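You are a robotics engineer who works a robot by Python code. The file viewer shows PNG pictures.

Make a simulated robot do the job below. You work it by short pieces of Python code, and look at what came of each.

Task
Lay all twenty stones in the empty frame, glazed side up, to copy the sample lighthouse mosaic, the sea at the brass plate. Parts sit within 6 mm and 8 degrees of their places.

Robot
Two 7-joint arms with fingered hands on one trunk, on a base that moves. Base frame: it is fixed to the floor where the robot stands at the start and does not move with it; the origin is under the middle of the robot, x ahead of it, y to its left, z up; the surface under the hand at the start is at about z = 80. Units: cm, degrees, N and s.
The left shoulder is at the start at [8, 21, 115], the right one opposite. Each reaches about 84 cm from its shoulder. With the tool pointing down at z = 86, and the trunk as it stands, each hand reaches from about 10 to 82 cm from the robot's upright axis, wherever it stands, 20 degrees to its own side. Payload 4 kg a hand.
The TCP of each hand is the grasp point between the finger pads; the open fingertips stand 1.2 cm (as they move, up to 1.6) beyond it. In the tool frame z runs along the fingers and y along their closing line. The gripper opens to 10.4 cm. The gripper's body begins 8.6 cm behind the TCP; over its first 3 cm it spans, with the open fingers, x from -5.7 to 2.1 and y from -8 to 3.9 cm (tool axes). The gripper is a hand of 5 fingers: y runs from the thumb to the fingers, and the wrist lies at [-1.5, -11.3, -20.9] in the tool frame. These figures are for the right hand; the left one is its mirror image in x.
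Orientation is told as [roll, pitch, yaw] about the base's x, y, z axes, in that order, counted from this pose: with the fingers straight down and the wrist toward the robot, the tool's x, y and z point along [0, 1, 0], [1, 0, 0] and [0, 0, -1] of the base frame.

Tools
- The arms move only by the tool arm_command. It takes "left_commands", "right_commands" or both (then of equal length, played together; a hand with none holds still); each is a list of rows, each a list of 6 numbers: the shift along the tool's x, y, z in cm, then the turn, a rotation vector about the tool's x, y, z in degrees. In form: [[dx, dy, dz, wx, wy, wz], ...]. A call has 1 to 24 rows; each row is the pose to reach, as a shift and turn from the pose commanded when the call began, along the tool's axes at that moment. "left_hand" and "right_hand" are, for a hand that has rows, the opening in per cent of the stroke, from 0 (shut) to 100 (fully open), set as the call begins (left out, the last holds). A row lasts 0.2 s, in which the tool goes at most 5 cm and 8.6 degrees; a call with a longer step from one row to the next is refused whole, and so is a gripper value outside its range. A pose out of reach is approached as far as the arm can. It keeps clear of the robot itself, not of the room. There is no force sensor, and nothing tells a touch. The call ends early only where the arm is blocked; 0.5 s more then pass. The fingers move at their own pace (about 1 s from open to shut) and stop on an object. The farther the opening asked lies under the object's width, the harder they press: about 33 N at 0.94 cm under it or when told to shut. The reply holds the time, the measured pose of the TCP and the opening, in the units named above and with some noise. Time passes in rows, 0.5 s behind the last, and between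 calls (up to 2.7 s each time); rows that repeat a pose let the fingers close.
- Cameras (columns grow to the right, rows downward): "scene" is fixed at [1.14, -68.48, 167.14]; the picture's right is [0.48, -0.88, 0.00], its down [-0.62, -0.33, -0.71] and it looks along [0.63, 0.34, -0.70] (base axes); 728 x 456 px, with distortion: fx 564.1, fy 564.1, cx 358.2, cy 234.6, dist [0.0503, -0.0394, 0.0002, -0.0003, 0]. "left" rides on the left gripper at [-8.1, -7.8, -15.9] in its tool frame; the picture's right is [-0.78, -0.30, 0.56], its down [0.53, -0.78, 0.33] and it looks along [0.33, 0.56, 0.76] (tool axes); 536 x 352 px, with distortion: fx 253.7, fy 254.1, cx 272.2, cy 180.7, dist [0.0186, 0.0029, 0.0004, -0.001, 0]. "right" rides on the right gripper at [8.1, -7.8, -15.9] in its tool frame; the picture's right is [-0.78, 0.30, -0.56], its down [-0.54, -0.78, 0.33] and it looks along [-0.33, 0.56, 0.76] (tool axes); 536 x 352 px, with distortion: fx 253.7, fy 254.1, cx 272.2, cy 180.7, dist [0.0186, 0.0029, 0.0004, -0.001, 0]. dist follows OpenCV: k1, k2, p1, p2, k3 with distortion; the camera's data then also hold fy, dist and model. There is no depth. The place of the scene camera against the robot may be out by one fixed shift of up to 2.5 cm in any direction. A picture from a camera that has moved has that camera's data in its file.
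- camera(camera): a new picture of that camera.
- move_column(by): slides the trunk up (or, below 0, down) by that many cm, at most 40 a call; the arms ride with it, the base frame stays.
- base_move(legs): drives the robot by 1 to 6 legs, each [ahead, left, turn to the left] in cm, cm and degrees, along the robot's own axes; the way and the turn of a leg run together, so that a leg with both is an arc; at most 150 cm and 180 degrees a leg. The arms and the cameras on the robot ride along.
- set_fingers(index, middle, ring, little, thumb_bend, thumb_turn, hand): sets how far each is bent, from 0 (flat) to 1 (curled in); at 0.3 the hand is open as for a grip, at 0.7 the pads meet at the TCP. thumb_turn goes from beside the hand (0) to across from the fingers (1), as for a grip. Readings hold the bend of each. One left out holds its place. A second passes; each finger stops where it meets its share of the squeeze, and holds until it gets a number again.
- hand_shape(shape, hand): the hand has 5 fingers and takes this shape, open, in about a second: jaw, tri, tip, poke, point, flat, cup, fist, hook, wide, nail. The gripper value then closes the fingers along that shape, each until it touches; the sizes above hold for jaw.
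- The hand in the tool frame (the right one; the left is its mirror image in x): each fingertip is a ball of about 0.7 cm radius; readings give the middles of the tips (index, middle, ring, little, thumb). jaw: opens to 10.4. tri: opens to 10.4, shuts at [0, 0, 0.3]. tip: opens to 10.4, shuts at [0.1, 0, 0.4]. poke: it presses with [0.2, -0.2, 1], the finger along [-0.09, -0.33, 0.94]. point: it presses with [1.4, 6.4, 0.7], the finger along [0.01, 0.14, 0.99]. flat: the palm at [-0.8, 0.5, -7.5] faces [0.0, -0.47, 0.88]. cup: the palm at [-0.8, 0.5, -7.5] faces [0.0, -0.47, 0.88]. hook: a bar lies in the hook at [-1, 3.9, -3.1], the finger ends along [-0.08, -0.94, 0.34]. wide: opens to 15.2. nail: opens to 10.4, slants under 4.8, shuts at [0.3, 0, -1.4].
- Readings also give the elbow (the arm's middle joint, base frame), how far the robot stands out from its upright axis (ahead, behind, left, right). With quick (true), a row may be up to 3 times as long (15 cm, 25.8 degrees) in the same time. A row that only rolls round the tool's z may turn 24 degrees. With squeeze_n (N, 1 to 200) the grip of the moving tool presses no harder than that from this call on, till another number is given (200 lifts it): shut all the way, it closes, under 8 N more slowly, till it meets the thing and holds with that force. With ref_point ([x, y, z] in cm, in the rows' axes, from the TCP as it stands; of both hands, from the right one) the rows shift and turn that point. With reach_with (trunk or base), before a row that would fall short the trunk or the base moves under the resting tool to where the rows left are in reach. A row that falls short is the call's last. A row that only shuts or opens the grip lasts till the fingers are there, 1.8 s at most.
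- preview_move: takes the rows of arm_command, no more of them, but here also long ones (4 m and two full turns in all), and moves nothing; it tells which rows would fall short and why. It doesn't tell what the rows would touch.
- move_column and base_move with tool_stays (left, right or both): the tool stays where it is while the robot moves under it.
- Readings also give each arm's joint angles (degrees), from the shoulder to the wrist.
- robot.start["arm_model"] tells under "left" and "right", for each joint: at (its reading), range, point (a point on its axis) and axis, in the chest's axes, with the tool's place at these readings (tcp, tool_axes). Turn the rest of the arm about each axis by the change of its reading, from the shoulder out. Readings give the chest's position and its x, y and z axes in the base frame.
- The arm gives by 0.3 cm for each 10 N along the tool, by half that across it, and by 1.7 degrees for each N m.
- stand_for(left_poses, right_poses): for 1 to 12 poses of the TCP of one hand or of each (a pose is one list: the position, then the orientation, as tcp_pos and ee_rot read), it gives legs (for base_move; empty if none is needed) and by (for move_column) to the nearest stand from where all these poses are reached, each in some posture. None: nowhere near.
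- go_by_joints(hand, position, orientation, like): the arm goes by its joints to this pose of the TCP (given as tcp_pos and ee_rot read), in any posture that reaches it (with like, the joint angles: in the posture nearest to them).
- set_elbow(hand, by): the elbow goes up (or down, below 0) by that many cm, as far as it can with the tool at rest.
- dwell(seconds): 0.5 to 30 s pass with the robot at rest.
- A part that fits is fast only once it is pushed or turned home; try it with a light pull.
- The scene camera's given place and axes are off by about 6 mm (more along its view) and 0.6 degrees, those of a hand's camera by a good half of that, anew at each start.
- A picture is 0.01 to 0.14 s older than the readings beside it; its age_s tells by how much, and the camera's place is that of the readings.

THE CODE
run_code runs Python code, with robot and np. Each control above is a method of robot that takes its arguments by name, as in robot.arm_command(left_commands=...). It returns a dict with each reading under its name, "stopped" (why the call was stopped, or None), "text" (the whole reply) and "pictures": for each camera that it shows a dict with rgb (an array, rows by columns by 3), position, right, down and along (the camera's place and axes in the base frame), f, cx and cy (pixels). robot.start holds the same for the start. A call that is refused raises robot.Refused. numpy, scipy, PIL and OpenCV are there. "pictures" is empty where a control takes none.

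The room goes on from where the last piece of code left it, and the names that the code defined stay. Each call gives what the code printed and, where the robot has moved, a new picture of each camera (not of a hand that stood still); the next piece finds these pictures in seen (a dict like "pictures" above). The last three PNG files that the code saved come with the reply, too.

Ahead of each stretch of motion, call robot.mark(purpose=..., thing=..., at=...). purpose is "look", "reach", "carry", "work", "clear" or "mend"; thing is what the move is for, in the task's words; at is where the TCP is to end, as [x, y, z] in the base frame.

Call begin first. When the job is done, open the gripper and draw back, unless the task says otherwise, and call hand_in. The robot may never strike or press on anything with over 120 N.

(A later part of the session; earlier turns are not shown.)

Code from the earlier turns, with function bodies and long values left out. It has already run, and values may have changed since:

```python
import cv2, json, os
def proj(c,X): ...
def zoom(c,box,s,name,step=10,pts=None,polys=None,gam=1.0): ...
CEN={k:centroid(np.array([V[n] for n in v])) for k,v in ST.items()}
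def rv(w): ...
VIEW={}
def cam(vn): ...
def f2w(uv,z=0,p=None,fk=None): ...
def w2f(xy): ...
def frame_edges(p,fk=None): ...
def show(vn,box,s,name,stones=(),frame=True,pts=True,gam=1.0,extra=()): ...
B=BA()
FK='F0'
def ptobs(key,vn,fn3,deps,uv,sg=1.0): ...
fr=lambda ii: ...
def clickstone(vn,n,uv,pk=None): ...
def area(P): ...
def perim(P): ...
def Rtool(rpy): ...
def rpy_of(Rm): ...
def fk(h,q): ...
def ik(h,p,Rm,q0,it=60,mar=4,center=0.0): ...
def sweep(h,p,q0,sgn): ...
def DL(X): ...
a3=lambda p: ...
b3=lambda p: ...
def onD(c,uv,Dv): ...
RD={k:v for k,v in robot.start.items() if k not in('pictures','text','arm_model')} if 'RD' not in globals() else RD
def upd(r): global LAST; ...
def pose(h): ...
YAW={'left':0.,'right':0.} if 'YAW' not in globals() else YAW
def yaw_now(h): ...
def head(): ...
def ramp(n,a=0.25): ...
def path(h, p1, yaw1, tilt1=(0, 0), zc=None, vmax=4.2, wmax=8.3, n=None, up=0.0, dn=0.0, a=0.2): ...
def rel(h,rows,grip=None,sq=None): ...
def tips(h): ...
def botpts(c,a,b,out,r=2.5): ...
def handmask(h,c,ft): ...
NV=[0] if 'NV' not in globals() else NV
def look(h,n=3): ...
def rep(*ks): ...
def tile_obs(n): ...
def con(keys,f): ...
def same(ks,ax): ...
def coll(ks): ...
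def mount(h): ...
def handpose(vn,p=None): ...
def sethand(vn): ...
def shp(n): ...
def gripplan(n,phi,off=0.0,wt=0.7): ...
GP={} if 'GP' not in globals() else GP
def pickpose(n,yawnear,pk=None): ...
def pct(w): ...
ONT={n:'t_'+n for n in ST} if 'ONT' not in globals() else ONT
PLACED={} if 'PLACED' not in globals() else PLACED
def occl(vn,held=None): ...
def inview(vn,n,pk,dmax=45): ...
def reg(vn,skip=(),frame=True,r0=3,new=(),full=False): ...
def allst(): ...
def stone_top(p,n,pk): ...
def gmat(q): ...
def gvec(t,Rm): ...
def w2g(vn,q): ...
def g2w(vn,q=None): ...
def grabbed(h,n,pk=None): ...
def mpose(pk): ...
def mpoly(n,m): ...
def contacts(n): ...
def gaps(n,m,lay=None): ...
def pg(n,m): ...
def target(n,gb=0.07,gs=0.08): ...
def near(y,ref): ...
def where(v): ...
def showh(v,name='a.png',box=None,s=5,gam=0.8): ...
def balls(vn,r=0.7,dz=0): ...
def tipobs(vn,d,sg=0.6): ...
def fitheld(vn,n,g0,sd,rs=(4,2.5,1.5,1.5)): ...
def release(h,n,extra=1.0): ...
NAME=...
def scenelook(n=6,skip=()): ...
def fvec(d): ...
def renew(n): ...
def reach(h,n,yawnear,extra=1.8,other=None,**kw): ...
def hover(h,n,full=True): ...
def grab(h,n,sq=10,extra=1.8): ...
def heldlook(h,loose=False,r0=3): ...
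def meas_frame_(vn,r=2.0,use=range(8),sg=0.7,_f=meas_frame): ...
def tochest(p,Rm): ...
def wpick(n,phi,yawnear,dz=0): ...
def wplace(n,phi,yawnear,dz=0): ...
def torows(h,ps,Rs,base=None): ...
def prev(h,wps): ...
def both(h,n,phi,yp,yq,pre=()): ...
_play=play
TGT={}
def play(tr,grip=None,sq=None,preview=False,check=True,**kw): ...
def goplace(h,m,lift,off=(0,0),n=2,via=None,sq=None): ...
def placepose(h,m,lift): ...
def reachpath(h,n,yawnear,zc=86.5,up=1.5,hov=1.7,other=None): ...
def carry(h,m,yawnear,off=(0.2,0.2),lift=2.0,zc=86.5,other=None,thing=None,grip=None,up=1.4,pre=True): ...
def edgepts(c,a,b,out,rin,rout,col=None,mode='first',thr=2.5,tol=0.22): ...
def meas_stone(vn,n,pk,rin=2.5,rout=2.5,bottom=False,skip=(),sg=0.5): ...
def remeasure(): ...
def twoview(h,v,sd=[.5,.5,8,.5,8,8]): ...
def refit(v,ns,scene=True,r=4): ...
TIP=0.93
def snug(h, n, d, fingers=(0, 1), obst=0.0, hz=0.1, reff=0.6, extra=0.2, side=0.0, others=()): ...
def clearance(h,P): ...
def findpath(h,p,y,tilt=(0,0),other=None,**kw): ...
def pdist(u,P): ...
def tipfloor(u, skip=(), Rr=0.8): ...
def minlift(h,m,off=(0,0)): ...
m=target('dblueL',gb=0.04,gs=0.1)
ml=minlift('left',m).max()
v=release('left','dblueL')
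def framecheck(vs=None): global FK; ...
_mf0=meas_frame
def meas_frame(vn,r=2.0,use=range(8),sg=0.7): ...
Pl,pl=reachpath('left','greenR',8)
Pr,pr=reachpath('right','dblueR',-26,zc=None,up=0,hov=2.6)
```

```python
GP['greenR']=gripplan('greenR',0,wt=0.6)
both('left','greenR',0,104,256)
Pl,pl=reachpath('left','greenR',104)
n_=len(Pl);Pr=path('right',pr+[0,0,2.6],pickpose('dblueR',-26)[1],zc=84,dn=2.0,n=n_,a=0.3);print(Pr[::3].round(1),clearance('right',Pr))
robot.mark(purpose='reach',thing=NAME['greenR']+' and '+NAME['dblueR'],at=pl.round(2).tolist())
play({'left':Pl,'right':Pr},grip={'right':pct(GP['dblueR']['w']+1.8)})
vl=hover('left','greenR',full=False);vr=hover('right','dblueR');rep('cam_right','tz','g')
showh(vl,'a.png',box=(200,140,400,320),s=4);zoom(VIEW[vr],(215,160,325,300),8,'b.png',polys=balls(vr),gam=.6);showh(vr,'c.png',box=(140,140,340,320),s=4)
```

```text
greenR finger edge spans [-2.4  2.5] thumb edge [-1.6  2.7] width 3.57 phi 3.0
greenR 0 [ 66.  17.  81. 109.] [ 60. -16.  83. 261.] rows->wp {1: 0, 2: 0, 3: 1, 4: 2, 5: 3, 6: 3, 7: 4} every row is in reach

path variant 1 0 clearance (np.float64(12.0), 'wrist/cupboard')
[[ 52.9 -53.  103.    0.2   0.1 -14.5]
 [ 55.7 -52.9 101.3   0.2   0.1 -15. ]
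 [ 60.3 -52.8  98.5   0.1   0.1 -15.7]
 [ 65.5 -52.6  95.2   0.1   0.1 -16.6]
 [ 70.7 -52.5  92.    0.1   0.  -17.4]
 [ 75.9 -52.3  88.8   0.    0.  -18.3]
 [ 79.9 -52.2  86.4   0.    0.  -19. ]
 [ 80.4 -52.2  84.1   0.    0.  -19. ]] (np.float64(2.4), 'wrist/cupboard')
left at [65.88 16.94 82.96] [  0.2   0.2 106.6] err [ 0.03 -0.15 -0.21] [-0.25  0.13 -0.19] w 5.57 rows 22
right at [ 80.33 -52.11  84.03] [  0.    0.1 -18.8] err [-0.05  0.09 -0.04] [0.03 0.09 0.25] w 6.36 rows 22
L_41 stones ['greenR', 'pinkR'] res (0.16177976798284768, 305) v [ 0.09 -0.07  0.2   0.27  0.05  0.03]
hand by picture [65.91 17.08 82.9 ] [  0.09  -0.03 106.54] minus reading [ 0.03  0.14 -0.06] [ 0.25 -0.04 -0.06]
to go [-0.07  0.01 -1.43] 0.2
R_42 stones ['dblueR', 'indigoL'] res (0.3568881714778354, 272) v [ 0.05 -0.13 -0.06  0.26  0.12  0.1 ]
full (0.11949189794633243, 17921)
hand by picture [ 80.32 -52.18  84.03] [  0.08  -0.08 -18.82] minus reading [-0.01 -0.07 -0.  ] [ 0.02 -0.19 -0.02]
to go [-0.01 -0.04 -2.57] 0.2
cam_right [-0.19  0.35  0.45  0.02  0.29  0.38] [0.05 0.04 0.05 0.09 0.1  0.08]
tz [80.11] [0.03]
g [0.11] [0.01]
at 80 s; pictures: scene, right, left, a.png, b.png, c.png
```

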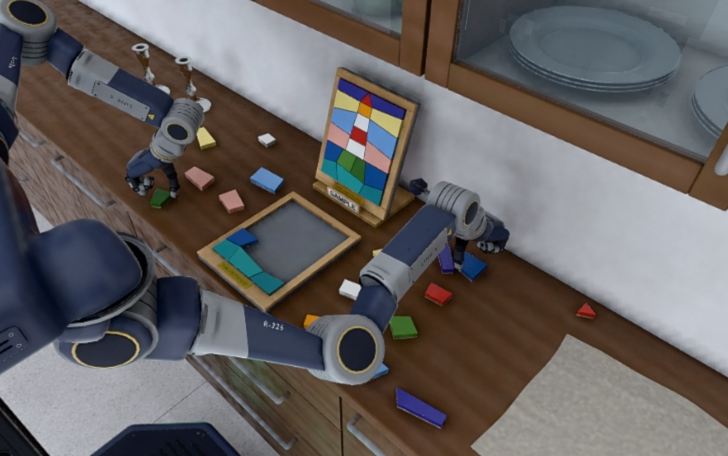

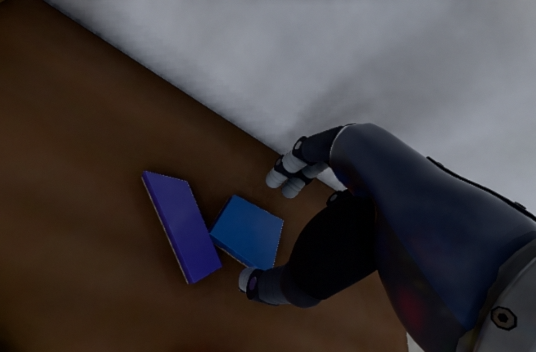

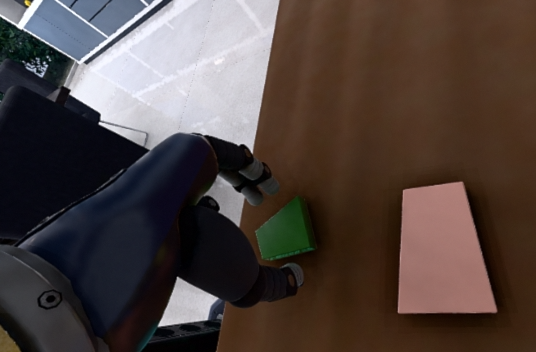

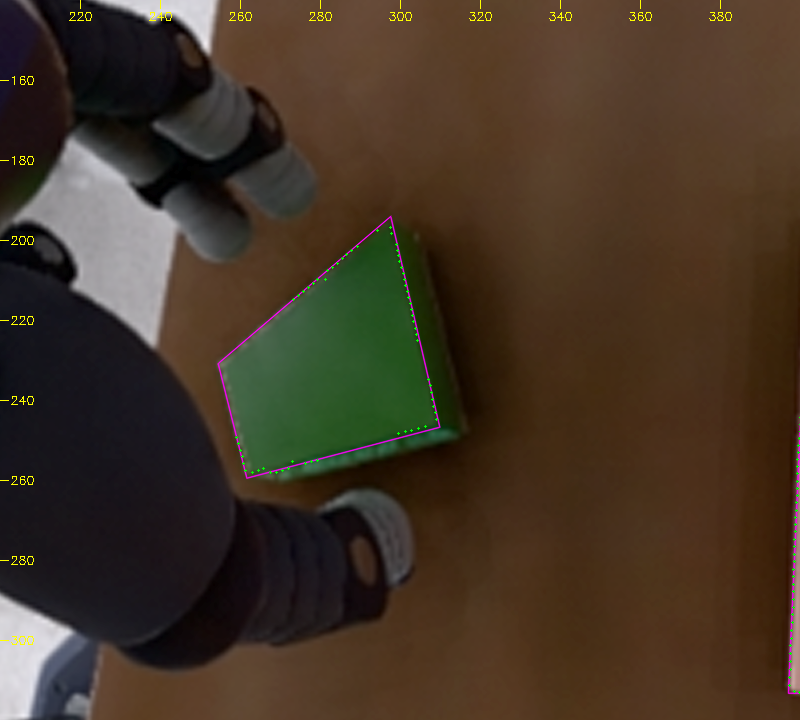

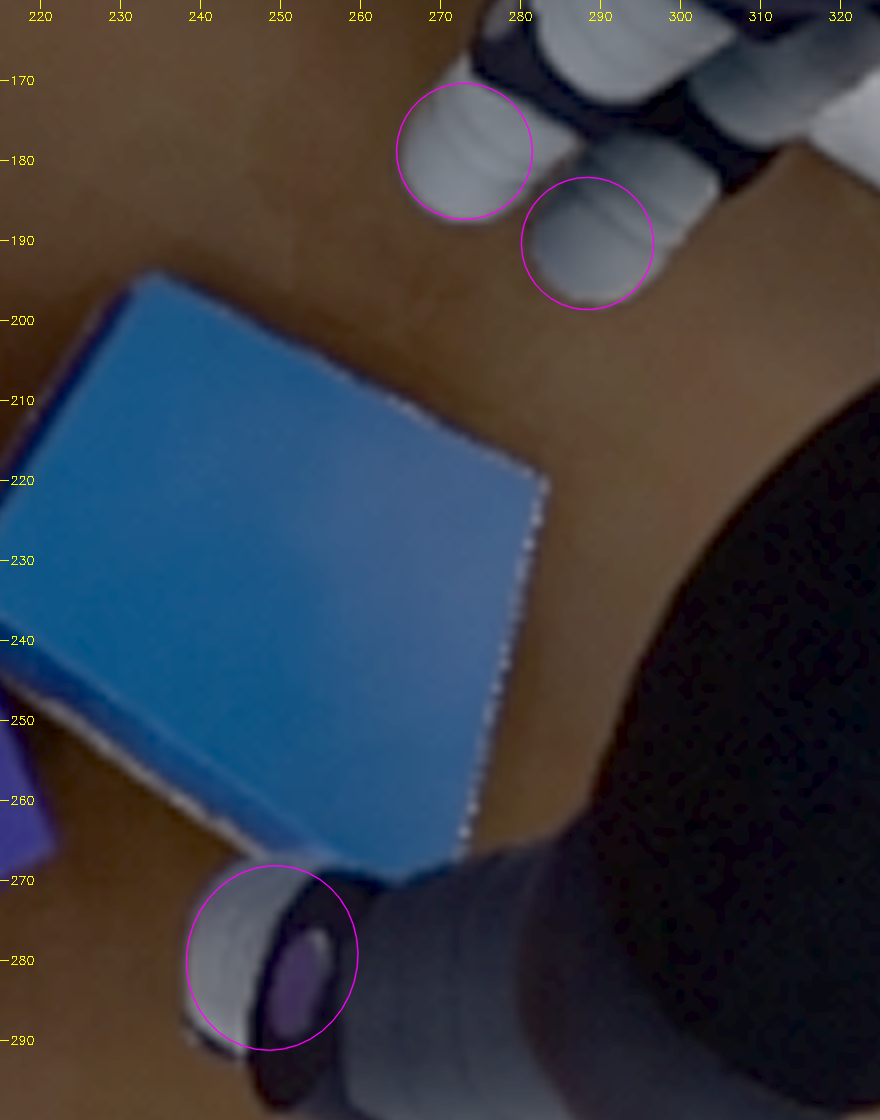

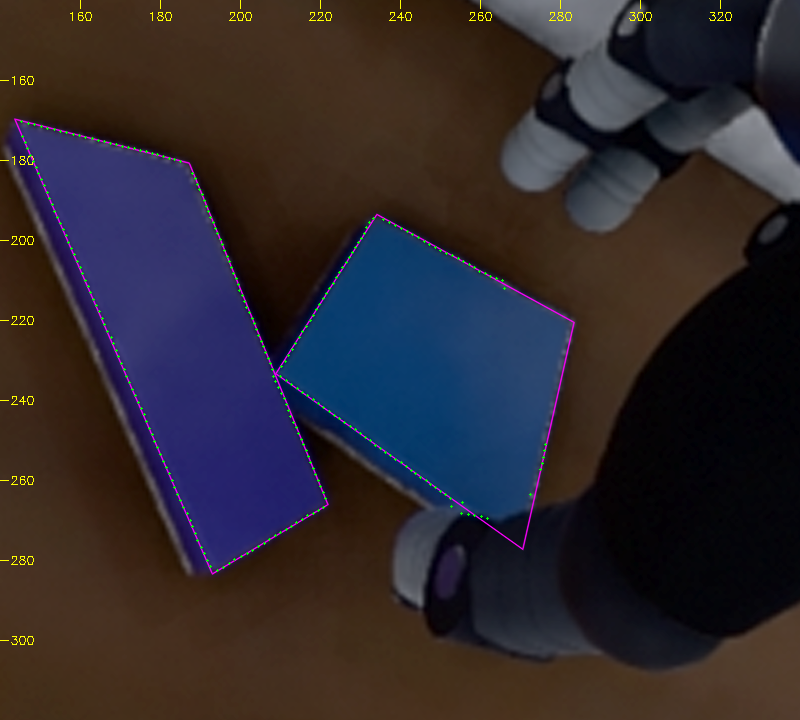

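```python
tipobs(vr,{0:(273.3,179.8),1:(289.2,190.0),4:(248.7,278.2)});sethand(vl)
v=grab('left','greenR');showh(v,'b.png',box=(220,160,380,310),s=4)
assert RD['left_grip_width']>GP['greenR']['w']-0.9
m=np.r_[CEN['greenR']+[0.1,-0.12],0];pg('greenR',m);print('minlift',minlift('left',m))
v=carry('left',m,261,off=(0.05,0.5),lift=2.0);print(RD['left_joint angles']);showh(v,box=(180,100,440,340),s=5)
```

```text
hand by picture [65.92 17.05 82.91] [  0.09   0.   106.55] minus reading [ 0.04  0.11 -0.05] [ 0.22 -0.05 -0.05]
left at [65.74 16.92 81.37] [  0.2   0.2 106.6] err [-0.13 -0.11 -0.  ] [-0.25  0.13 -0.28] w 5.57 rows 2
width 2.86 of 3.57 [[-0.85, 2.05, 0.44], [0.77, 2.02, 0.36], [-0.04, -2.5, 0.3]]
L_43 stones ['pinkR'] res (0.12180911080736426, 251) v [ 0.02 -0.01  0.14  0.06 -0.1  -0.01]
held greenR [-0.11  0.02 -6.02  0.01 -0.2  -0.49] change [-0.27  0.   -2.74 -0.01  0.    0.06] sd [0.01 0.01 0.33 0.02 0.2  0.2 ] [ 0.44 69.  ]
hand by picture [65.91 16.92 81.4 ] [  0.2    0.55 107.14] minus reading [0.13 0.01 0.04] [0.01 0.11 0.04]
tip centres under top [0.48 0.39 0.29]
greenR off [ 0.1  -0.12  0.  ] B:tealM(0.01,-0.00)
minlift [ 0.08 -0.   -0.06]
path variant 1 0 clearance (np.float64(12.0), 'wrist/cupboard')
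left at [ 60.67 -16.18  84.56] [  0.1   0.5 -98.8] err [-0.1  -0.03  0.03] [ 0.48 -0.17 -0.4 ] w 2.72 rows 25
held greenR [-0.18 -0.02 -5.1  -0.02 -1.05  0.4 ] change [-0.07 -0.04  0.92 -0.03 -0.85  0.89] sd [0.02 0.01 0.32 0.03 0.35 0.4 ] [  0.63 108.  ]
L_44 stones ['greenL', 'white2', 'blueL', 'orange', 'tealL', 'tealR', 'tealM'] res (0.2102754791175811, 661) v [-0.02  0.06  0.05 -0.05  0.03  0.04]
hand by picture [ 60.64 -16.19  84.55] [  0.19   0.5  -98.71] minus reading [-0.03 -0.01 -0.01] [-0.02 -0.09  0.09]
greenR off [0.15 0.21 0.61] B:tealM(0.32,0.36)
  underside over floor 1.99 tilt 1.0 0.7 tips over stones [0.79 0.85 1.03]
[18.7, 105.3, -126.1, 94.7, -44.1, 21.5, 136.1]
at 89 s; pictures: scene, left, b.png, a.png
```

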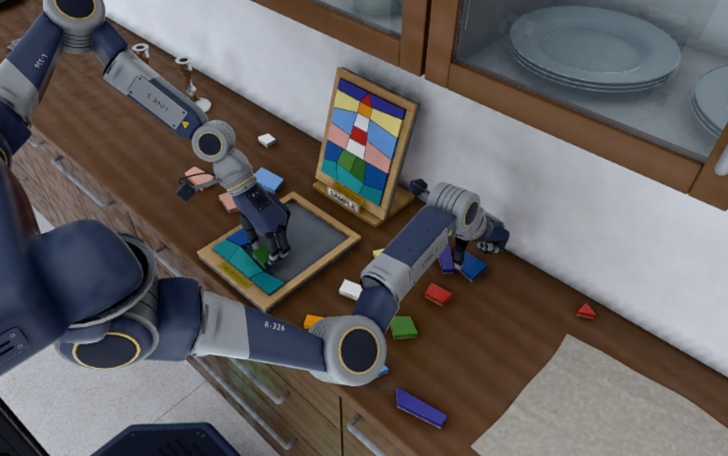

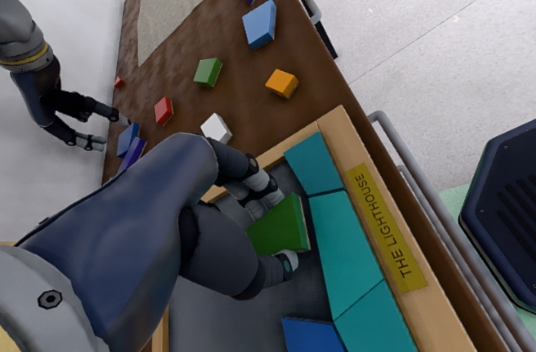

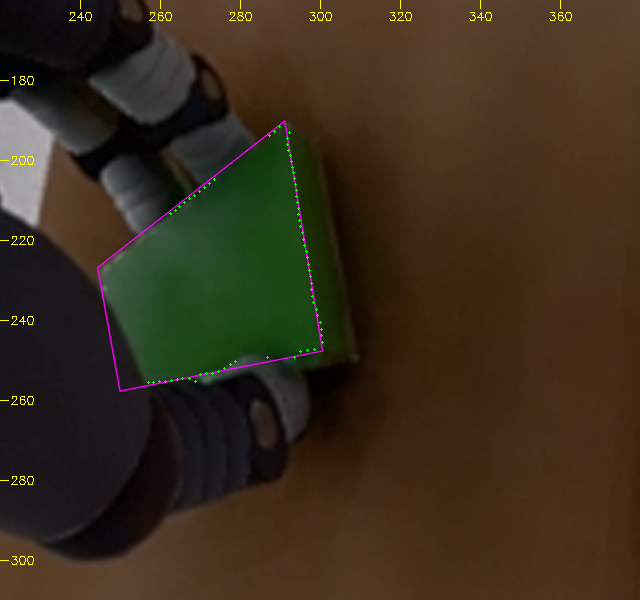

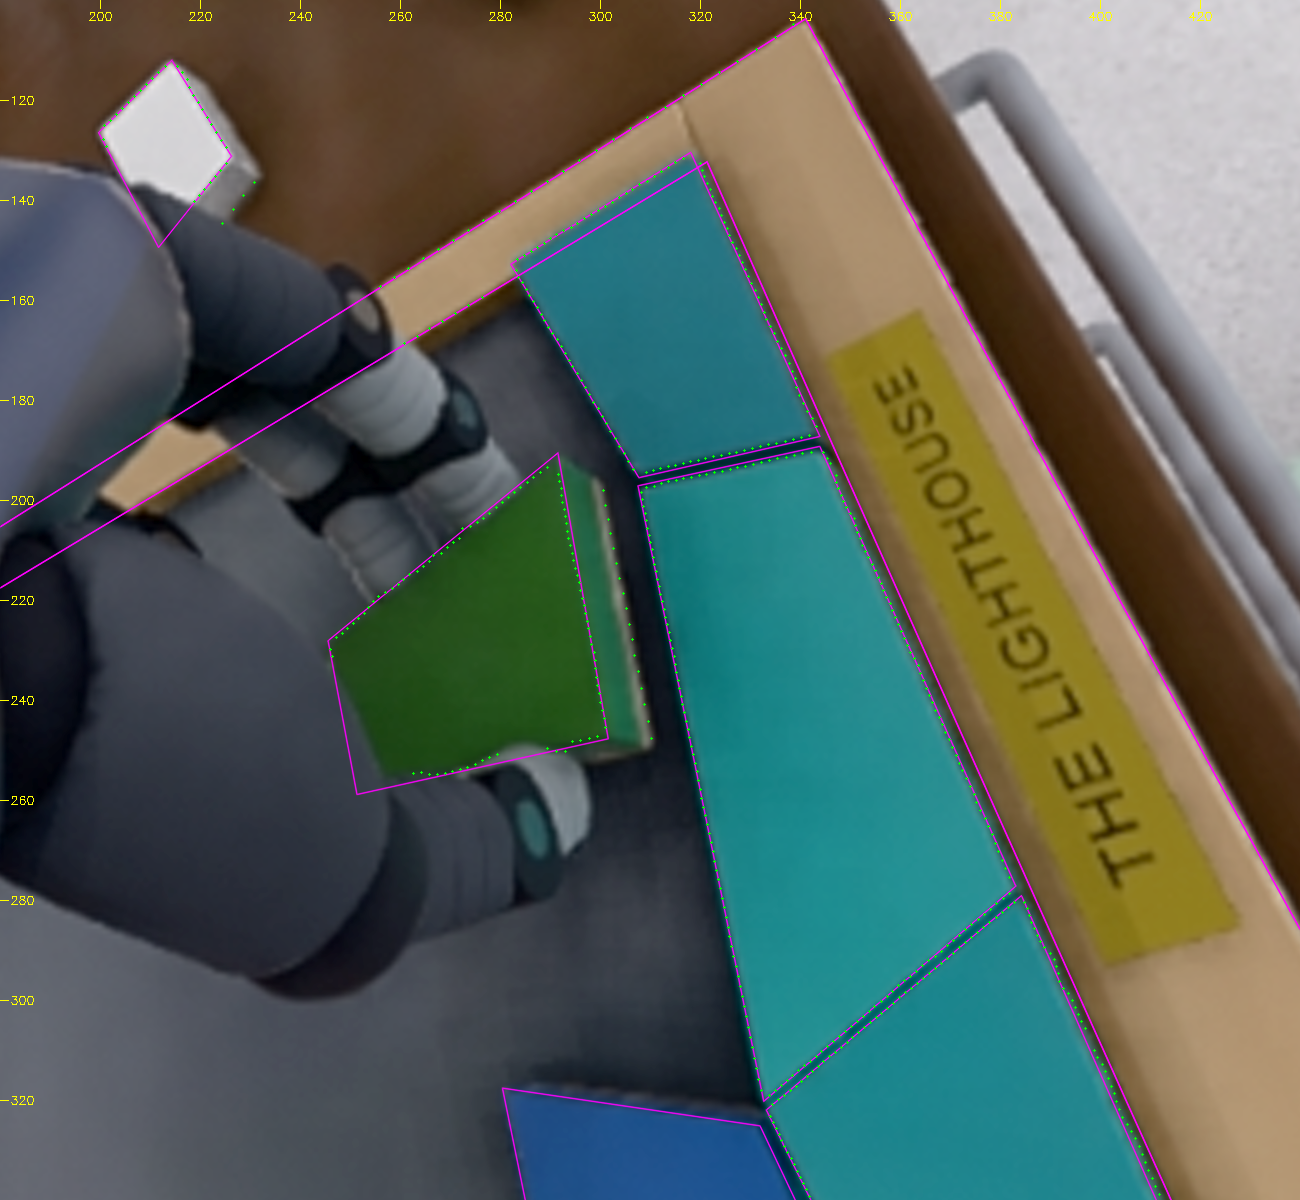

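```python
v=goplace('left',m,0.08,(0,-0.03),via=[((0,0.3),1.1),((0,0.25),0.12)],sq=5);showh(v,'b.png',box=(220,140,400,290),s=5)
mh=mpose(g2w(v))
if abs(mh[0]-m[0])<0.15 and mh[1]-m[1]<0.15:
    v=release('left','greenR');showh(v,box=(220,140,400,290),s=5)
```

```text
left at [ 60.28 -16.    82.6 ] [  0.1  -0.2 -99.3] err [ 0.02  0.06 -0.04] [-0.21 -0.07  0.02] w 2.72 rows 3
held greenR [-0.21 -0.04 -5.15 -0.03 -0.28  0.49] change [-0.02 -0.02 -0.05 -0.03 -0.08  0.98] sd [0.01 0.02 0.28 0.03 0.41 0.36] [ 0.24 94.  ]
L_45 stones ['greenL', 'white2', 'blueL', 'orange', 'tealR', 'tealM'] res (0.2355983394510808, 476) v [ 0.04 -0.12  0.03  0.16 -0.04 -0.06]
hand by picture [ 60.21 -16.17  82.61] [ -0.02  -0.23 -99.29] minus reading [-0.07 -0.17  0.01] [-0.01  0.12  0.01]
greenR off [ 0.22 -0.23 -0.02] B:tealM(-0.09,-0.10)
  underside over floor 0.05 tilt 0.3 0.2 tips over stones [-1.08 -1.02 -0.91]
L_46 stones ['greenL', 'white2', 'blueL', 'orange', 'tealR', 'tealM', 'greenR'] res (0.23203010012480133, 627) v [ 0.04 -0.13  0.02  0.14 -0.04 -0.06]
hand by picture [ 60.14 -16.14  82.63] [ -0.06  -0.2  -99.3 ] minus reading [-0.13 -0.02 -0.02] [0.01 0.06 0.  ]
greenR off [ 0.22 -0.2  -0.03] B:tealM(-0.05,-0.07)
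at 91 s; pictures: scene, left, b.png, a.png
```

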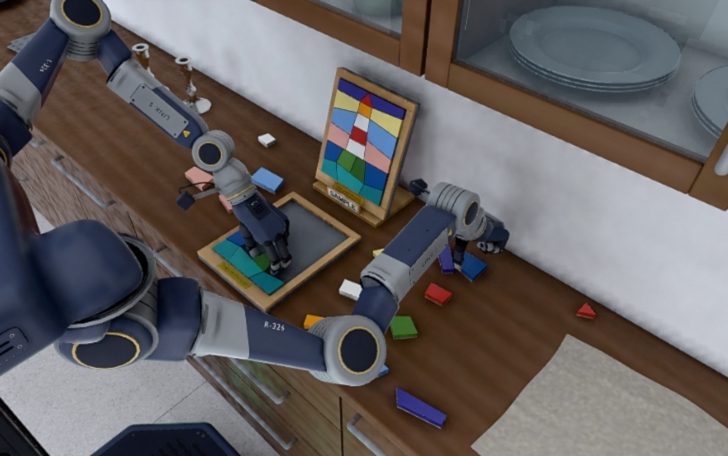

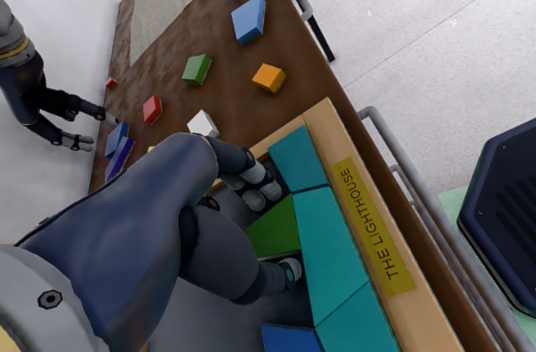

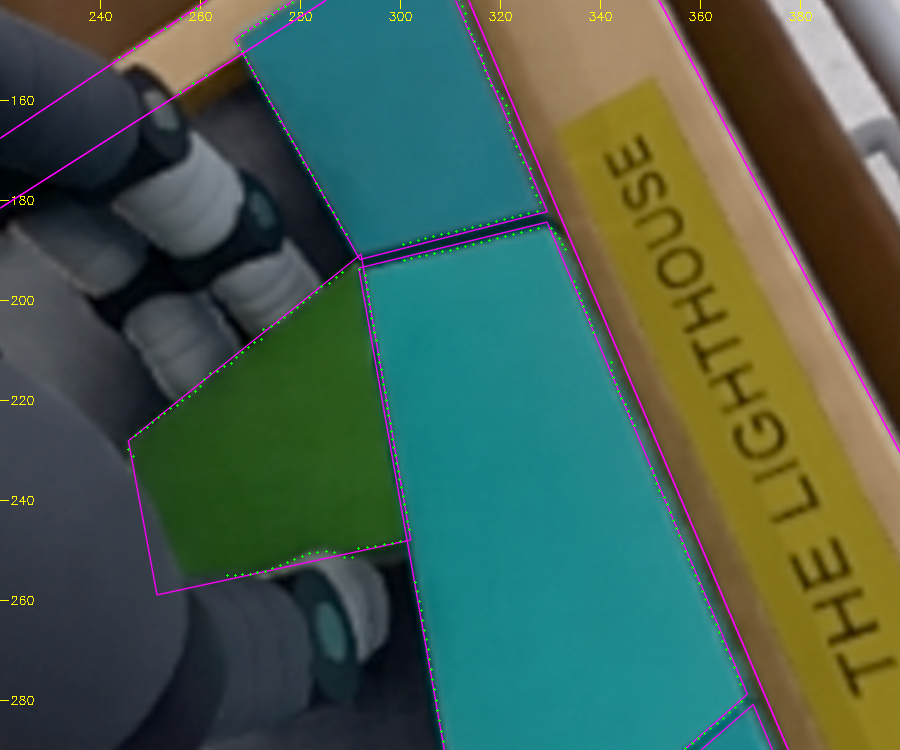

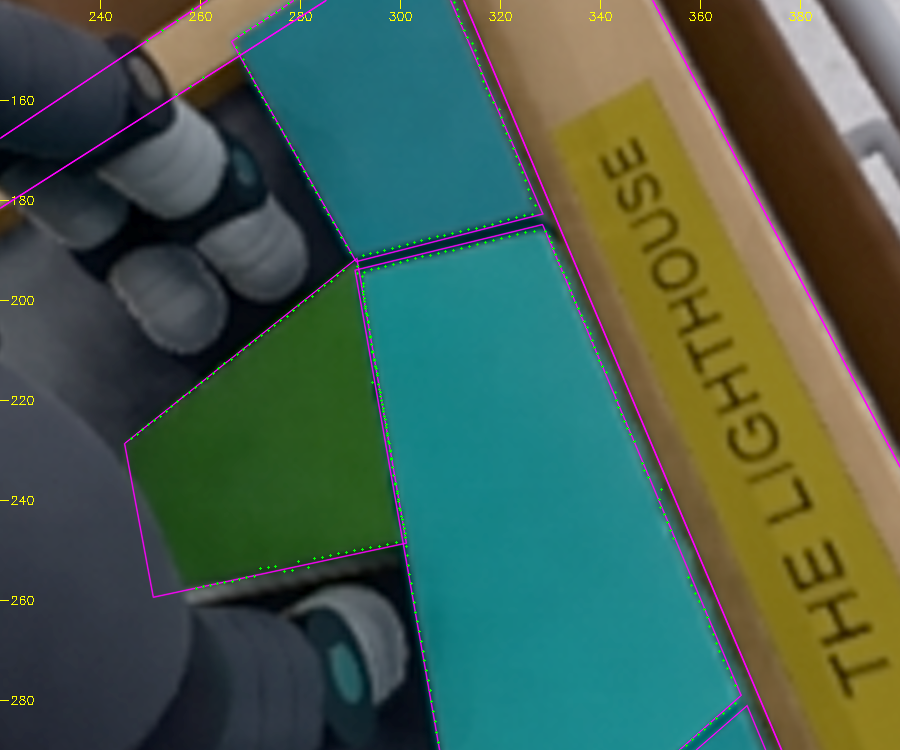

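```python
def settle_all(v):
    for n in list(PLACED):renew(n)
    vs=scenelook(4);reg(v,new=list(PLACED),r0=1.5);B.solve(list(PLACED.values())+['v_'+v],hub=.35);sethand(v)
    for n in PLACED:pg(n,mpose(PLACED[n]))
def renew(n,sd=(1,1,10)):
    k=PLACED[n];k2=k+'+';B.add(k2,B.p[k],sd);PLACED[n]=k2;return k2
def settle_all(v):
    for n in list(PLACED):renew(n,(.06,.06,.6))
    vs=scenelook(4);reg(v,new=list(PLACED),r0=1.5);B.solve(list(PLACED.values())+['v_'+v],hub=.35);sethand(v)
    for n in PLACED:pg(n,mpose(PLACED[n]))
    return vs
settle_all(v);sethand(vr)
v=grab('right','dblueR');showh(v,'b.png',box=(170,160,330,310),s=4)
assert RD['right_grip_width']>GP['dblueR']['w']-0.9
m=target('dblueR',gb=0.03);print('minlift',minlift('right',m),minlift('right',m,(0,1.9)));pg('dblueR',m+[-0.15,1.9,0])
GP['pinkL']=gripplan('pinkL',0,wt=0.6)
Pl,pl=reachpath('left','pinkL',239,up=2.0)
v=carry('right',m,173,off=(-0.2,1.9),lift=2.0,other={'left':Pl});print(RD['right_joint angles']);showh(v,box=(100,100,360,340),s=5)
```

```text
L_46 stones ['greenL', 'white2', 'blueL', 'orange', 'tealR', 'tealM', 'greenR'] res (0.2571355666579645, 1035) v [ 0.02 -0.15 -0.02  0.09 -0.01 -0.05]
hand by picture [ 60.13 -16.12  82.66] [ -0.07  -0.15 -99.28] minus reading [-0.14 -0.    0.01] [0.06 0.06 0.02]
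tealL off [ 0.11 -0.07 -0.1 ] B:rim(0.02,0.01) R:tealM(0.04,0.06) T:dblueL(0.22,0.28) L:rim(0.25,0.25)
tealR off [ 0.11 -0.02  0.49] B:rim(0.04,0.10) R:rim(0.02,0.05) L:tealM(0.17,0.21)
tealM off [ 0.02 -0.03 -0.3 ] B:rim(0.08,0.05) R:tealR(0.21,0.17) T:greenR(-0.01,-0.04) L:tealL(0.06,0.04)
dblueL off [-0.06  0.05 -1.01] B:tealL(0.28,0.22) L:rim(0.11,0.03)
greenR off [ 0.22 -0.19  0.03] B:tealM(-0.04,-0.01)
hand by picture [ 80.32 -52.18  84.03] [  0.08  -0.08 -18.82] minus reading [-0.01 -0.07 -0.  ] [ 0.02 -0.19 -0.02]
right at [ 80.08 -52.1   81.5 ] [  0.1   0.1 -18.8] err [-0.21  0.1   0.05] [ 0.13  0.06 -0.15] w 6.36 rows 2
width 4.0 of 4.49 [[0.79, 2.63, 0.45], [-1.0, 2.74, 0.48], [0.0, -2.9, 0.34]]
R_48 stones ['indigoL'] res (0.2326393462785742, 42) v [ 0.09 -0.1   0.01  0.19  0.18  0.05]
held dblueR [ 0.01  0.04 81.84 -0.09  0.08  0.15] change [-0.3   0.01 -1.17  0.01  0.05 -0.04] sd [0.01 0.01 0.25 0.02 0.19 0.17] [ 0.16 94.  ]
hand by picture [ 80.07 -52.16  81.51] [ -0.03  -0.19 -18.87] minus reading [-0.01 -0.06  0.02] [-0.22 -0.23 -0.07]
tip centres under top [0.35 0.38 0.26]
dblueR off [ 0.11 -0.02 -0.04] B:tealR(0.12,0.08) R:rim(0.03,0.04) L:greenR(0.04,0.03)
minlift [ 1.29  1.32 -0.12] [ 0.94  1.   -0.12]
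dblueR off [-0.04  1.88 -0.04] B:tealR(2.01,1.97) R:rim(0.18,0.19) L:greenR(0.27,0.26)
pinkL finger edge spans [-1.6  1.9] thumb edge [-2.   2.1] width 5.91 phi -3.9
path variant 1 0 clearance (np.float64(12.1), 'wrist/cupboard')
path variant 1 0 clearance (np.float64(3.4), 'fingers/wall')
right at [ 61.65 -20.46  84.51] [ -0.1  -0.6 174. ] err [ 0.12  0.12 -0.11] [0.16 0.59 0.29] w 3.78 rows 25
left at [72.28  2.48 83.03] [  -0.1   -0.3 -122.8] err [-0.24  0.15 -0.13] [-0.2   0.25 -0.11] w 4.51 rows 25
held dblueR [ 0.01  0.05 82.45 -0.11  0.81  0.8 ] change [ 0.    0.01  0.62 -0.02  0.73  0.64] sd [0.02 0.01 0.22 0.03 0.29 0.28] [  0.32 118.  ]
R_49 stones ['white2', 'orange', 'tealR', 'dblueL'] res (0.3100446024897234, 372) v [ 0.03  0.04  0.02  0.02 -0.    0.28]
hand by picture [ 61.62 -20.5   84.48] [  0.1   -0.65 173.66] minus reading [-0.03 -0.04 -0.03] [-0.2   0.07 -0.34]
dblueR off [-0.19  1.94  0.54] B:tealR(2.08,2.09) R:rim(0.31,0.36) L:greenR(0.11,0.15)
  underside over floor 1.84 tilt -0.9 -0.0 tips over stones [0.83 0.86 0.87]
[7.0, 80.5, -94.3, 54.3, 109.2, -109.6, -137.8]
at 100 s; pictures: scene, right, left, b.png, a.png
```

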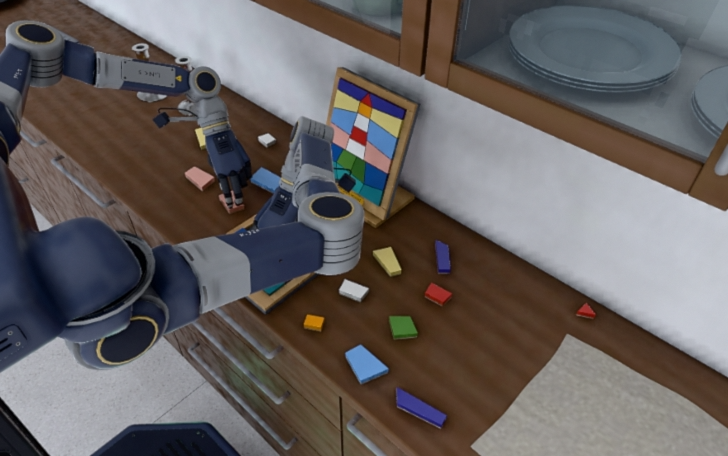

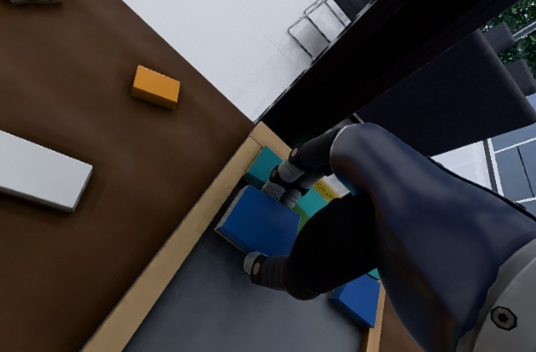

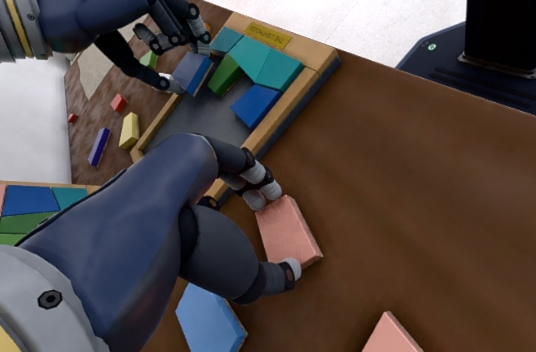

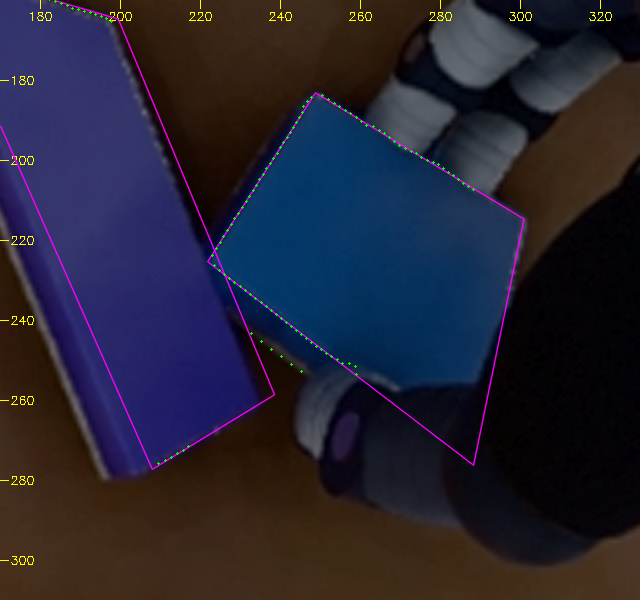

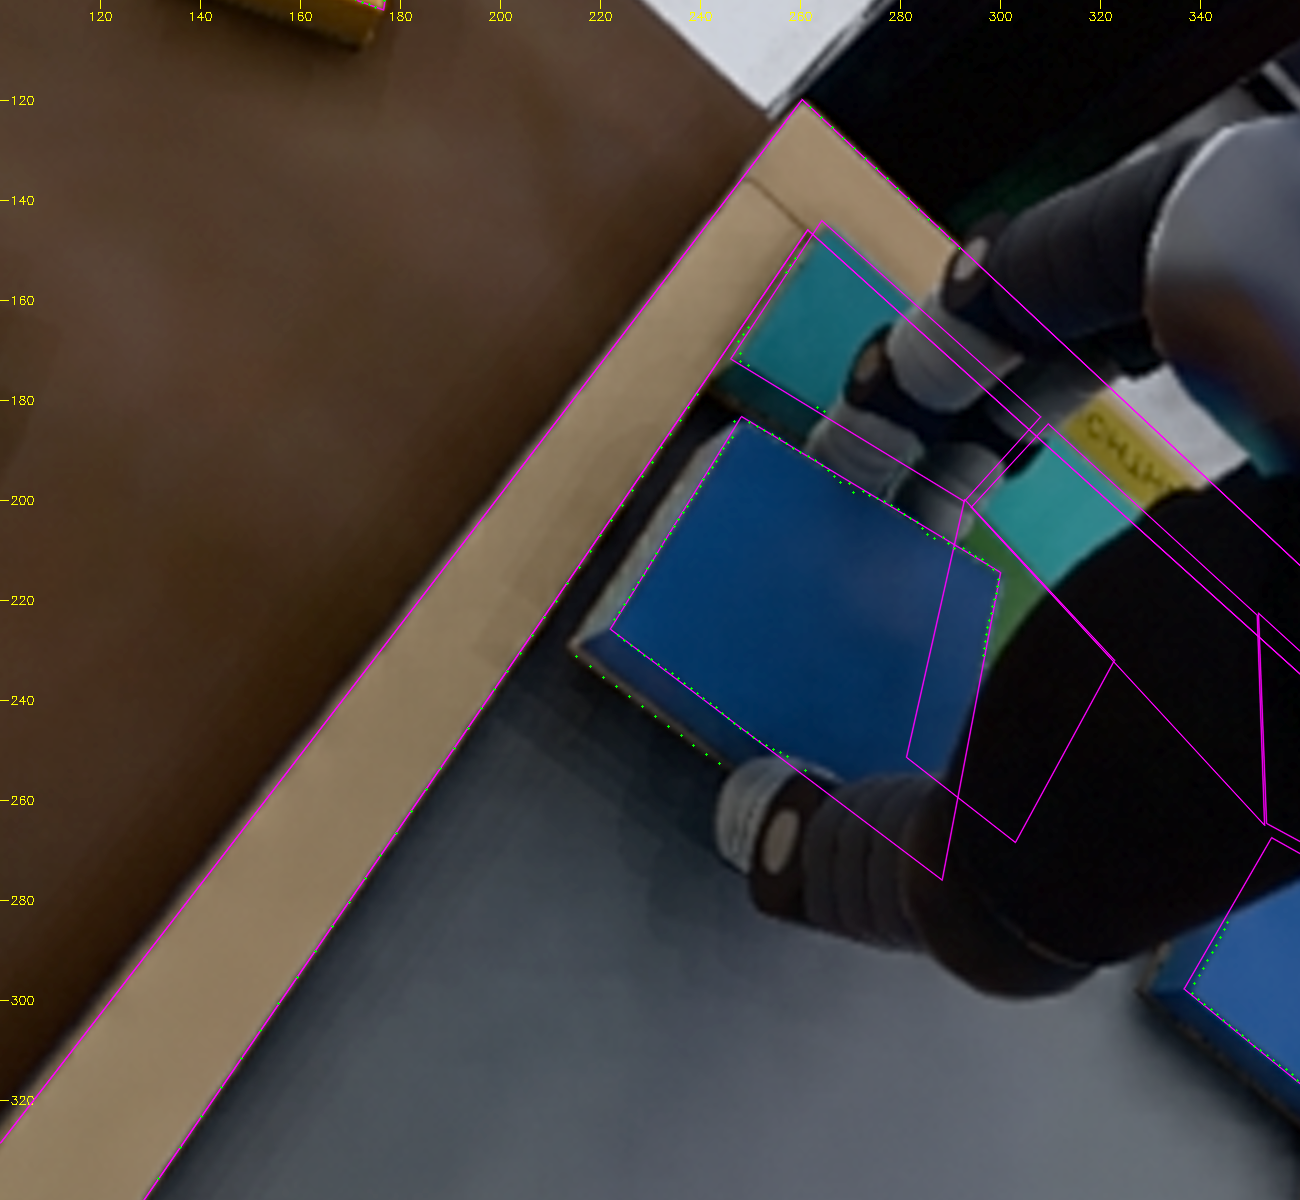

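```python
B.obs.pop(('R_48','indigoL','t_indigoL'),None)
B.add('t_indigoLb',B.p['t_indigoL'],[1,1,10]);ONT['indigoL']='t_indigoLb'
for r_ in(7,4,2,1.5):meas_stone('R_48','indigoL','t_indigoLb',r_,r_);B.solve(['t_indigoLb'],hub=2 if r_>3 else .35)
rep('t_indigoL','t_indigoLb')
vl=look('left');occl(vl,('dblueR','g_'+v));reg(vl,skip=['pinkL'],full=True);rep('cam_right','g','fd');sethand(vl);sethand(v);where(v)
m=target('dblueR',gb=0.03);m[0]-=0.17
v=goplace('right',m,0.06,(0,2.2),via=[((0,2.2),1.3),((0,2.2),0.6)],sq=5);showh(v,box=(160,120,360,300),s=5)
```

```text
t_indigoL [ 80.07 -46.87  32.8 ] 
t_indigoLb [ 80.02 -46.66  31.39] [0.01 0.01 0.09]
L_50 stones ['blueR', 'tealL', 'tealR', 'tealM', 'dblueL', 'greenR'] res (0.2682106564794319, 552) v [ 0.13 -0.05  0.    0.05 -0.14  0.07]
full (0.1303510482773563, 21728)
cam_right [-0.18  0.37  0.45  0.03  0.26  0.46] [0.03 0.03 0.03 0.07 0.07 0.06]
g [0.1] [0.01]
fd [18.24 22.22  1.58  1.63  2.56] [0.01 0.01 0.   0.01 0.01]
hand by picture [72.38  2.59 83.1 ] [  -0.02   -0.19 -122.8 ] minus reading [0.1  0.11 0.07] [ 0.05 -0.13  0.01]
hand by picture [ 61.61 -20.54  84.5 ] [  0.01  -0.57 173.74] minus reading [-0.04 -0.08 -0.01] [-0.12 -0.02 -0.26]
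dblueR off [-0.15  1.93  0.63] B:tealR(2.06,2.08) R:rim(0.27,0.33) L:greenR(0.14,0.19)
  underside over floor 1.87 tilt -0.8 -0.1 tips over stones [0.86 0.89 0.91]
dblueR off [ 0.11 -0.03 -0.01] B:tealR(0.11,0.08) R:rim(0.03,0.04) L:greenR(0.04,0.03)
right at [ 61.97 -20.71  82.89] [  0.1   0.  173.4] err [ 0.12 -0.03  0.25] [-0.1   0.01  0.3 ] w 4.07 rows 3
held dblueR [-0.03  0.01 82.26 -0.09  0.07  0.65] change [-0.04 -0.04 -0.2   0.   -0.01  0.5 ] sd [0.02 0.01 0.26 0.03 0.42 0.28] [  0.15 106.  ]
R_51 stones ['white2', 'orange', 'dblueL'] res (0.1681732165709215, 336) v [-0.04 -0.03  0.1  -0.1  -0.06  0.25]
hand by picture [ 61.96 -20.76  82.7 ] [  0.24   0.09 173.21] minus reading [-0.01 -0.05 -0.19] [-0.15 -0.07 -0.19]
dblueR off [-0.08  2.34 -0.1 ] B:tealR(2.49,2.45) R:rim(0.21,0.22) L:greenR(0.34,0.32)
  underside over floor 0.09 tilt -0.4 -0.7 tips over stones [-0.89 -0.9  -0.83]
at 101 s; pictures: scene, right, a.png
```

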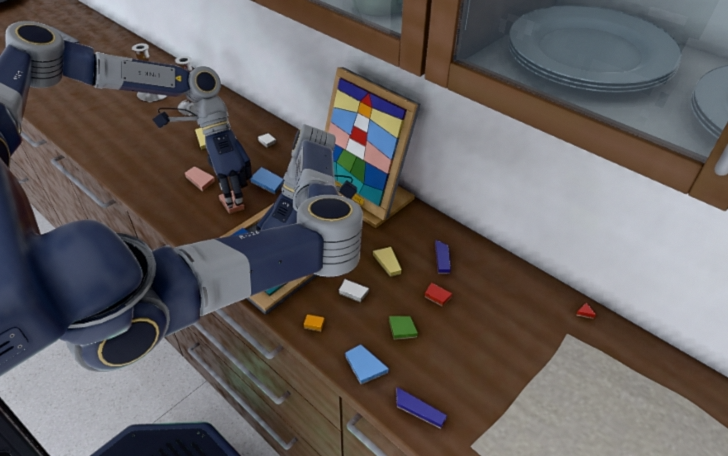

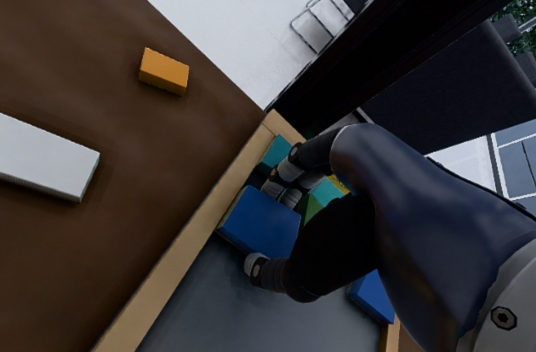

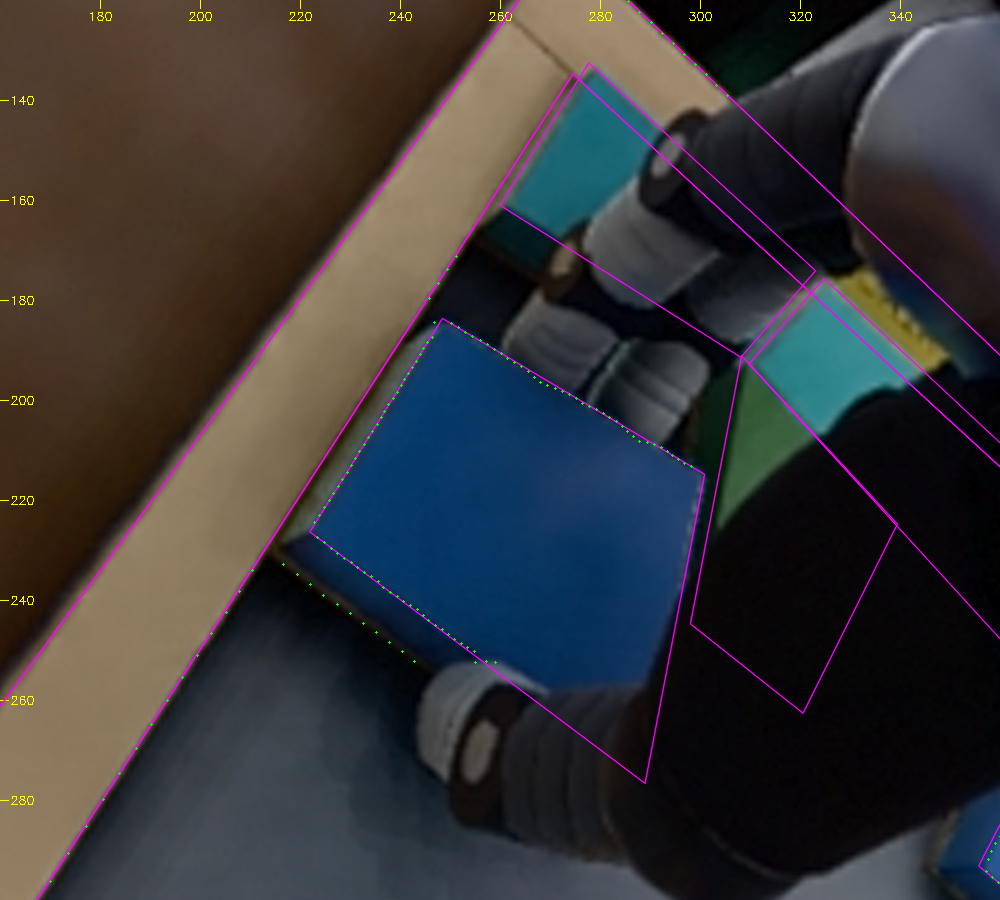

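```python
def snug(h,n,d,fingers=(0,1),obst=0.0,hz=0.1,reff=0.6,extra=0.15,side=0.0,others=()):
    d=np.array(d,float);P=mpoly(n,mpose(PLACED[n]));top=B.p['fz'][0]+B.p['h'][0];p,Rt=pose(h);ft=np.array(RD[h+'_fingertips'])
    a_=ft[list(fingers)].mean(0);o_=ft[[i for i in(0,1,4) if i not in fingers]].mean(0);y=yaw_now(h);R0=Rtool([0,0,y])
    al=np.degrees(np.arcsin(max(0,obst+TIP+0.1-hz+(o_[2]-a_[2]))/abs(a_[1]-o_[1])))*np.sign(a_[1]);R1=R0@rv([al,0,0]);u=w2f(p+Rt@a_)
    E=np.roll(P,-1,0)-P;N=np.c_[E[:,1],-E[:,0]]/np.linalg.norm(E,axis=1,keepdims=True);i=np.argmax(((u-P)*N).sum(1));fr=(u-P[i])@N[i]-reff;T=np.array([-N[i][1],N[i][0]])
    u0=u-N[i]*min(fr-0.15,fr*0.5)+T*side;u1=u-N[i]*fr+T*side;u2=u1+d*(1+extra/np.linalg.norm(d));print('free',round(fr,2),'pitch',round(al,1));k=max(2,int(np.ceil(np.linalg.norm(d)/0.6)))
    rows=[np.r_[f2w(x,top+hz)-R1@a_,rpy_of(R1)[:2],near(rpy_of(R1)[2],y)] for x in[u0]+[u1+(u2-u1)*s for s in ramp(k,0.3)]]
    if abs(al)>6:
        Rh=R0@rv([al/2,0,0]);rows=[np.r_[f2w((u+u0)/2,(top+hz+(p+Rt@a_)[2])/2)-Rh@a_,rpy_of(Rh)[:2],y]]+rows
    t=_play({h:np.array(rows)},preview=True);assert 'every row' in t,t
    print('clearance',clearance(h,np.array(rows)))
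    robot.mark(purpose='work',thing=NAME[n],at=rows[-1][:3].round(2).tolist());TGT.pop(h,None)
    play({h:np.array(rows)},check=False);TGT.pop(h,None)
    k=renew(n);B.p[k][:2]+=fvec(d)*(1-min(0.2,0.08/np.linalg.norm(d)));B.p[k][2]=0.7*near(B.p[FK][2],B.p[k][2])+0.3*B.p[k][2];B.pr[k]=(B.p[k].copy(),np.array([.3,.3,3.]))
    for o in others:renew(o,(.1,.1,1))
    v=look(h);reg(v,new=[n]+list(others),r0=3.5);sethand(v)
    for o in [n]+list(others):pg(o,mpose(PLACED[o]))
    return v
v=release('right','dblueR',extra=0.7);mm=mpose(PLACED['dblueR']);d=target('dblueR',gb=0.0)[:2]-mm[:2]+[0,-0.07];print(d)
v=snug('right','dblueR',d,fingers=(4,),others=['greenR','tealR']);showh(v,box=(160,120,360,300),s=5)
vl=look('left');reg(vl,skip=['pinkL'],new=['dblueR','greenR','tealR'],r0=2);B.solve([PLACED[n] for n in('dblueR','greenR','tealR')]);sethand(vl)
for n in('dblueR','greenR','tealR'):pg(n,mpose(PLACED[n]))
showh(vl,'b.png',box=(140,0,340,150),s=6)
```

```text
R_52 stones ['white2', 'orange', 'dblueL', 'dblueR'] res (0.16528708258578803, 438) v [-0.02  0.03  0.09 -0.17 -0.06  0.22]
hand by picture [ 61.95 -20.67  82.8 ] [  0.23   0.1  173.18] minus reading [ 0.03 -0.06 -0.16] [-0.14 -0.09 -0.22]
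dblueR off [-0.21  2.34  0.58] B:tealR(2.48,2.50) R:rim(0.33,0.38) L:greenR(0.17,0.22)
dblueR off [ 0.11 -0.05  0.  ] B:tealR(0.09,0.06) R:rim(0.03,0.04) L:greenR(0.04,0.03)
[ 0.31663499 -2.46502444]
free 0.43 pitch -9.1
clearance (np.float64(8.3), 'wrist/sample')
right at [ 58.94 -20.18  83.43] [ -0.1  -8.7 173.4] err [-0.07  0.07 -0.01] [ 0.05 -0.42  0.2 ] w 5.27 rows 7
R_53 stones ['orange', 'tealL', 'tealR', 'dblueL', 'dblueR'] res (0.18116235988505783, 391) v [0.   0.02 0.13 0.04 0.09 0.26]
hand by picture [ 59.03 -20.29  83.42] [  0.01  -8.77 173.17] minus reading [ 0.09 -0.11 -0.01] [-0.09  0.08 -0.21]
dblueR off [ 0.06 -0.1   1.02] B:tealR(0.13,0.15) R:rim(0.04,0.13) L:greenR(-0.07,0.01)
greenR off [ 0.21 -0.2   0.08] B:tealM(-0.04,-0.01) R:dblueR(0.01,-0.07)
tealR off [ 0.04 -0.15  0.86] B:rim(-0.10,-0.00) R:rim(0.08,0.14) T:dblueR(0.15,0.13) L:tealM(0.14,0.20)
L_54 stones ['blueR', 'tealL', 'tealR', 'tealM', 'dblueL', 'greenR', 'dblueR'] res (0.23402922901313547, 610) v [ 0.11 -0.03 -0.    0.05 -0.13  0.07]
hand by picture [72.39  2.6  83.09] [  -0.04   -0.23 -122.78] minus reading [ 0.08  0.11 -0.  ] [ 0.11 -0.14  0.02]
dblueR off [ 0.07 -0.1   0.83] B:tealR(0.12,0.15) R:rim(0.04,0.11) L:greenR(-0.03,0.06)
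greenR off [ 0.18 -0.21 -0.3 ] B:tealM(-0.04,-0.04) R:dblueR(0.06,-0.03)
tealR off [ 0.04 -0.14  0.57] B:rim(-0.07,-0.01) R:rim(0.09,0.13) T:dblueR(0.15,0.12) L:tealM(0.14,0.18)
at 105 s; pictures: scene, right, a.png, b.png
```

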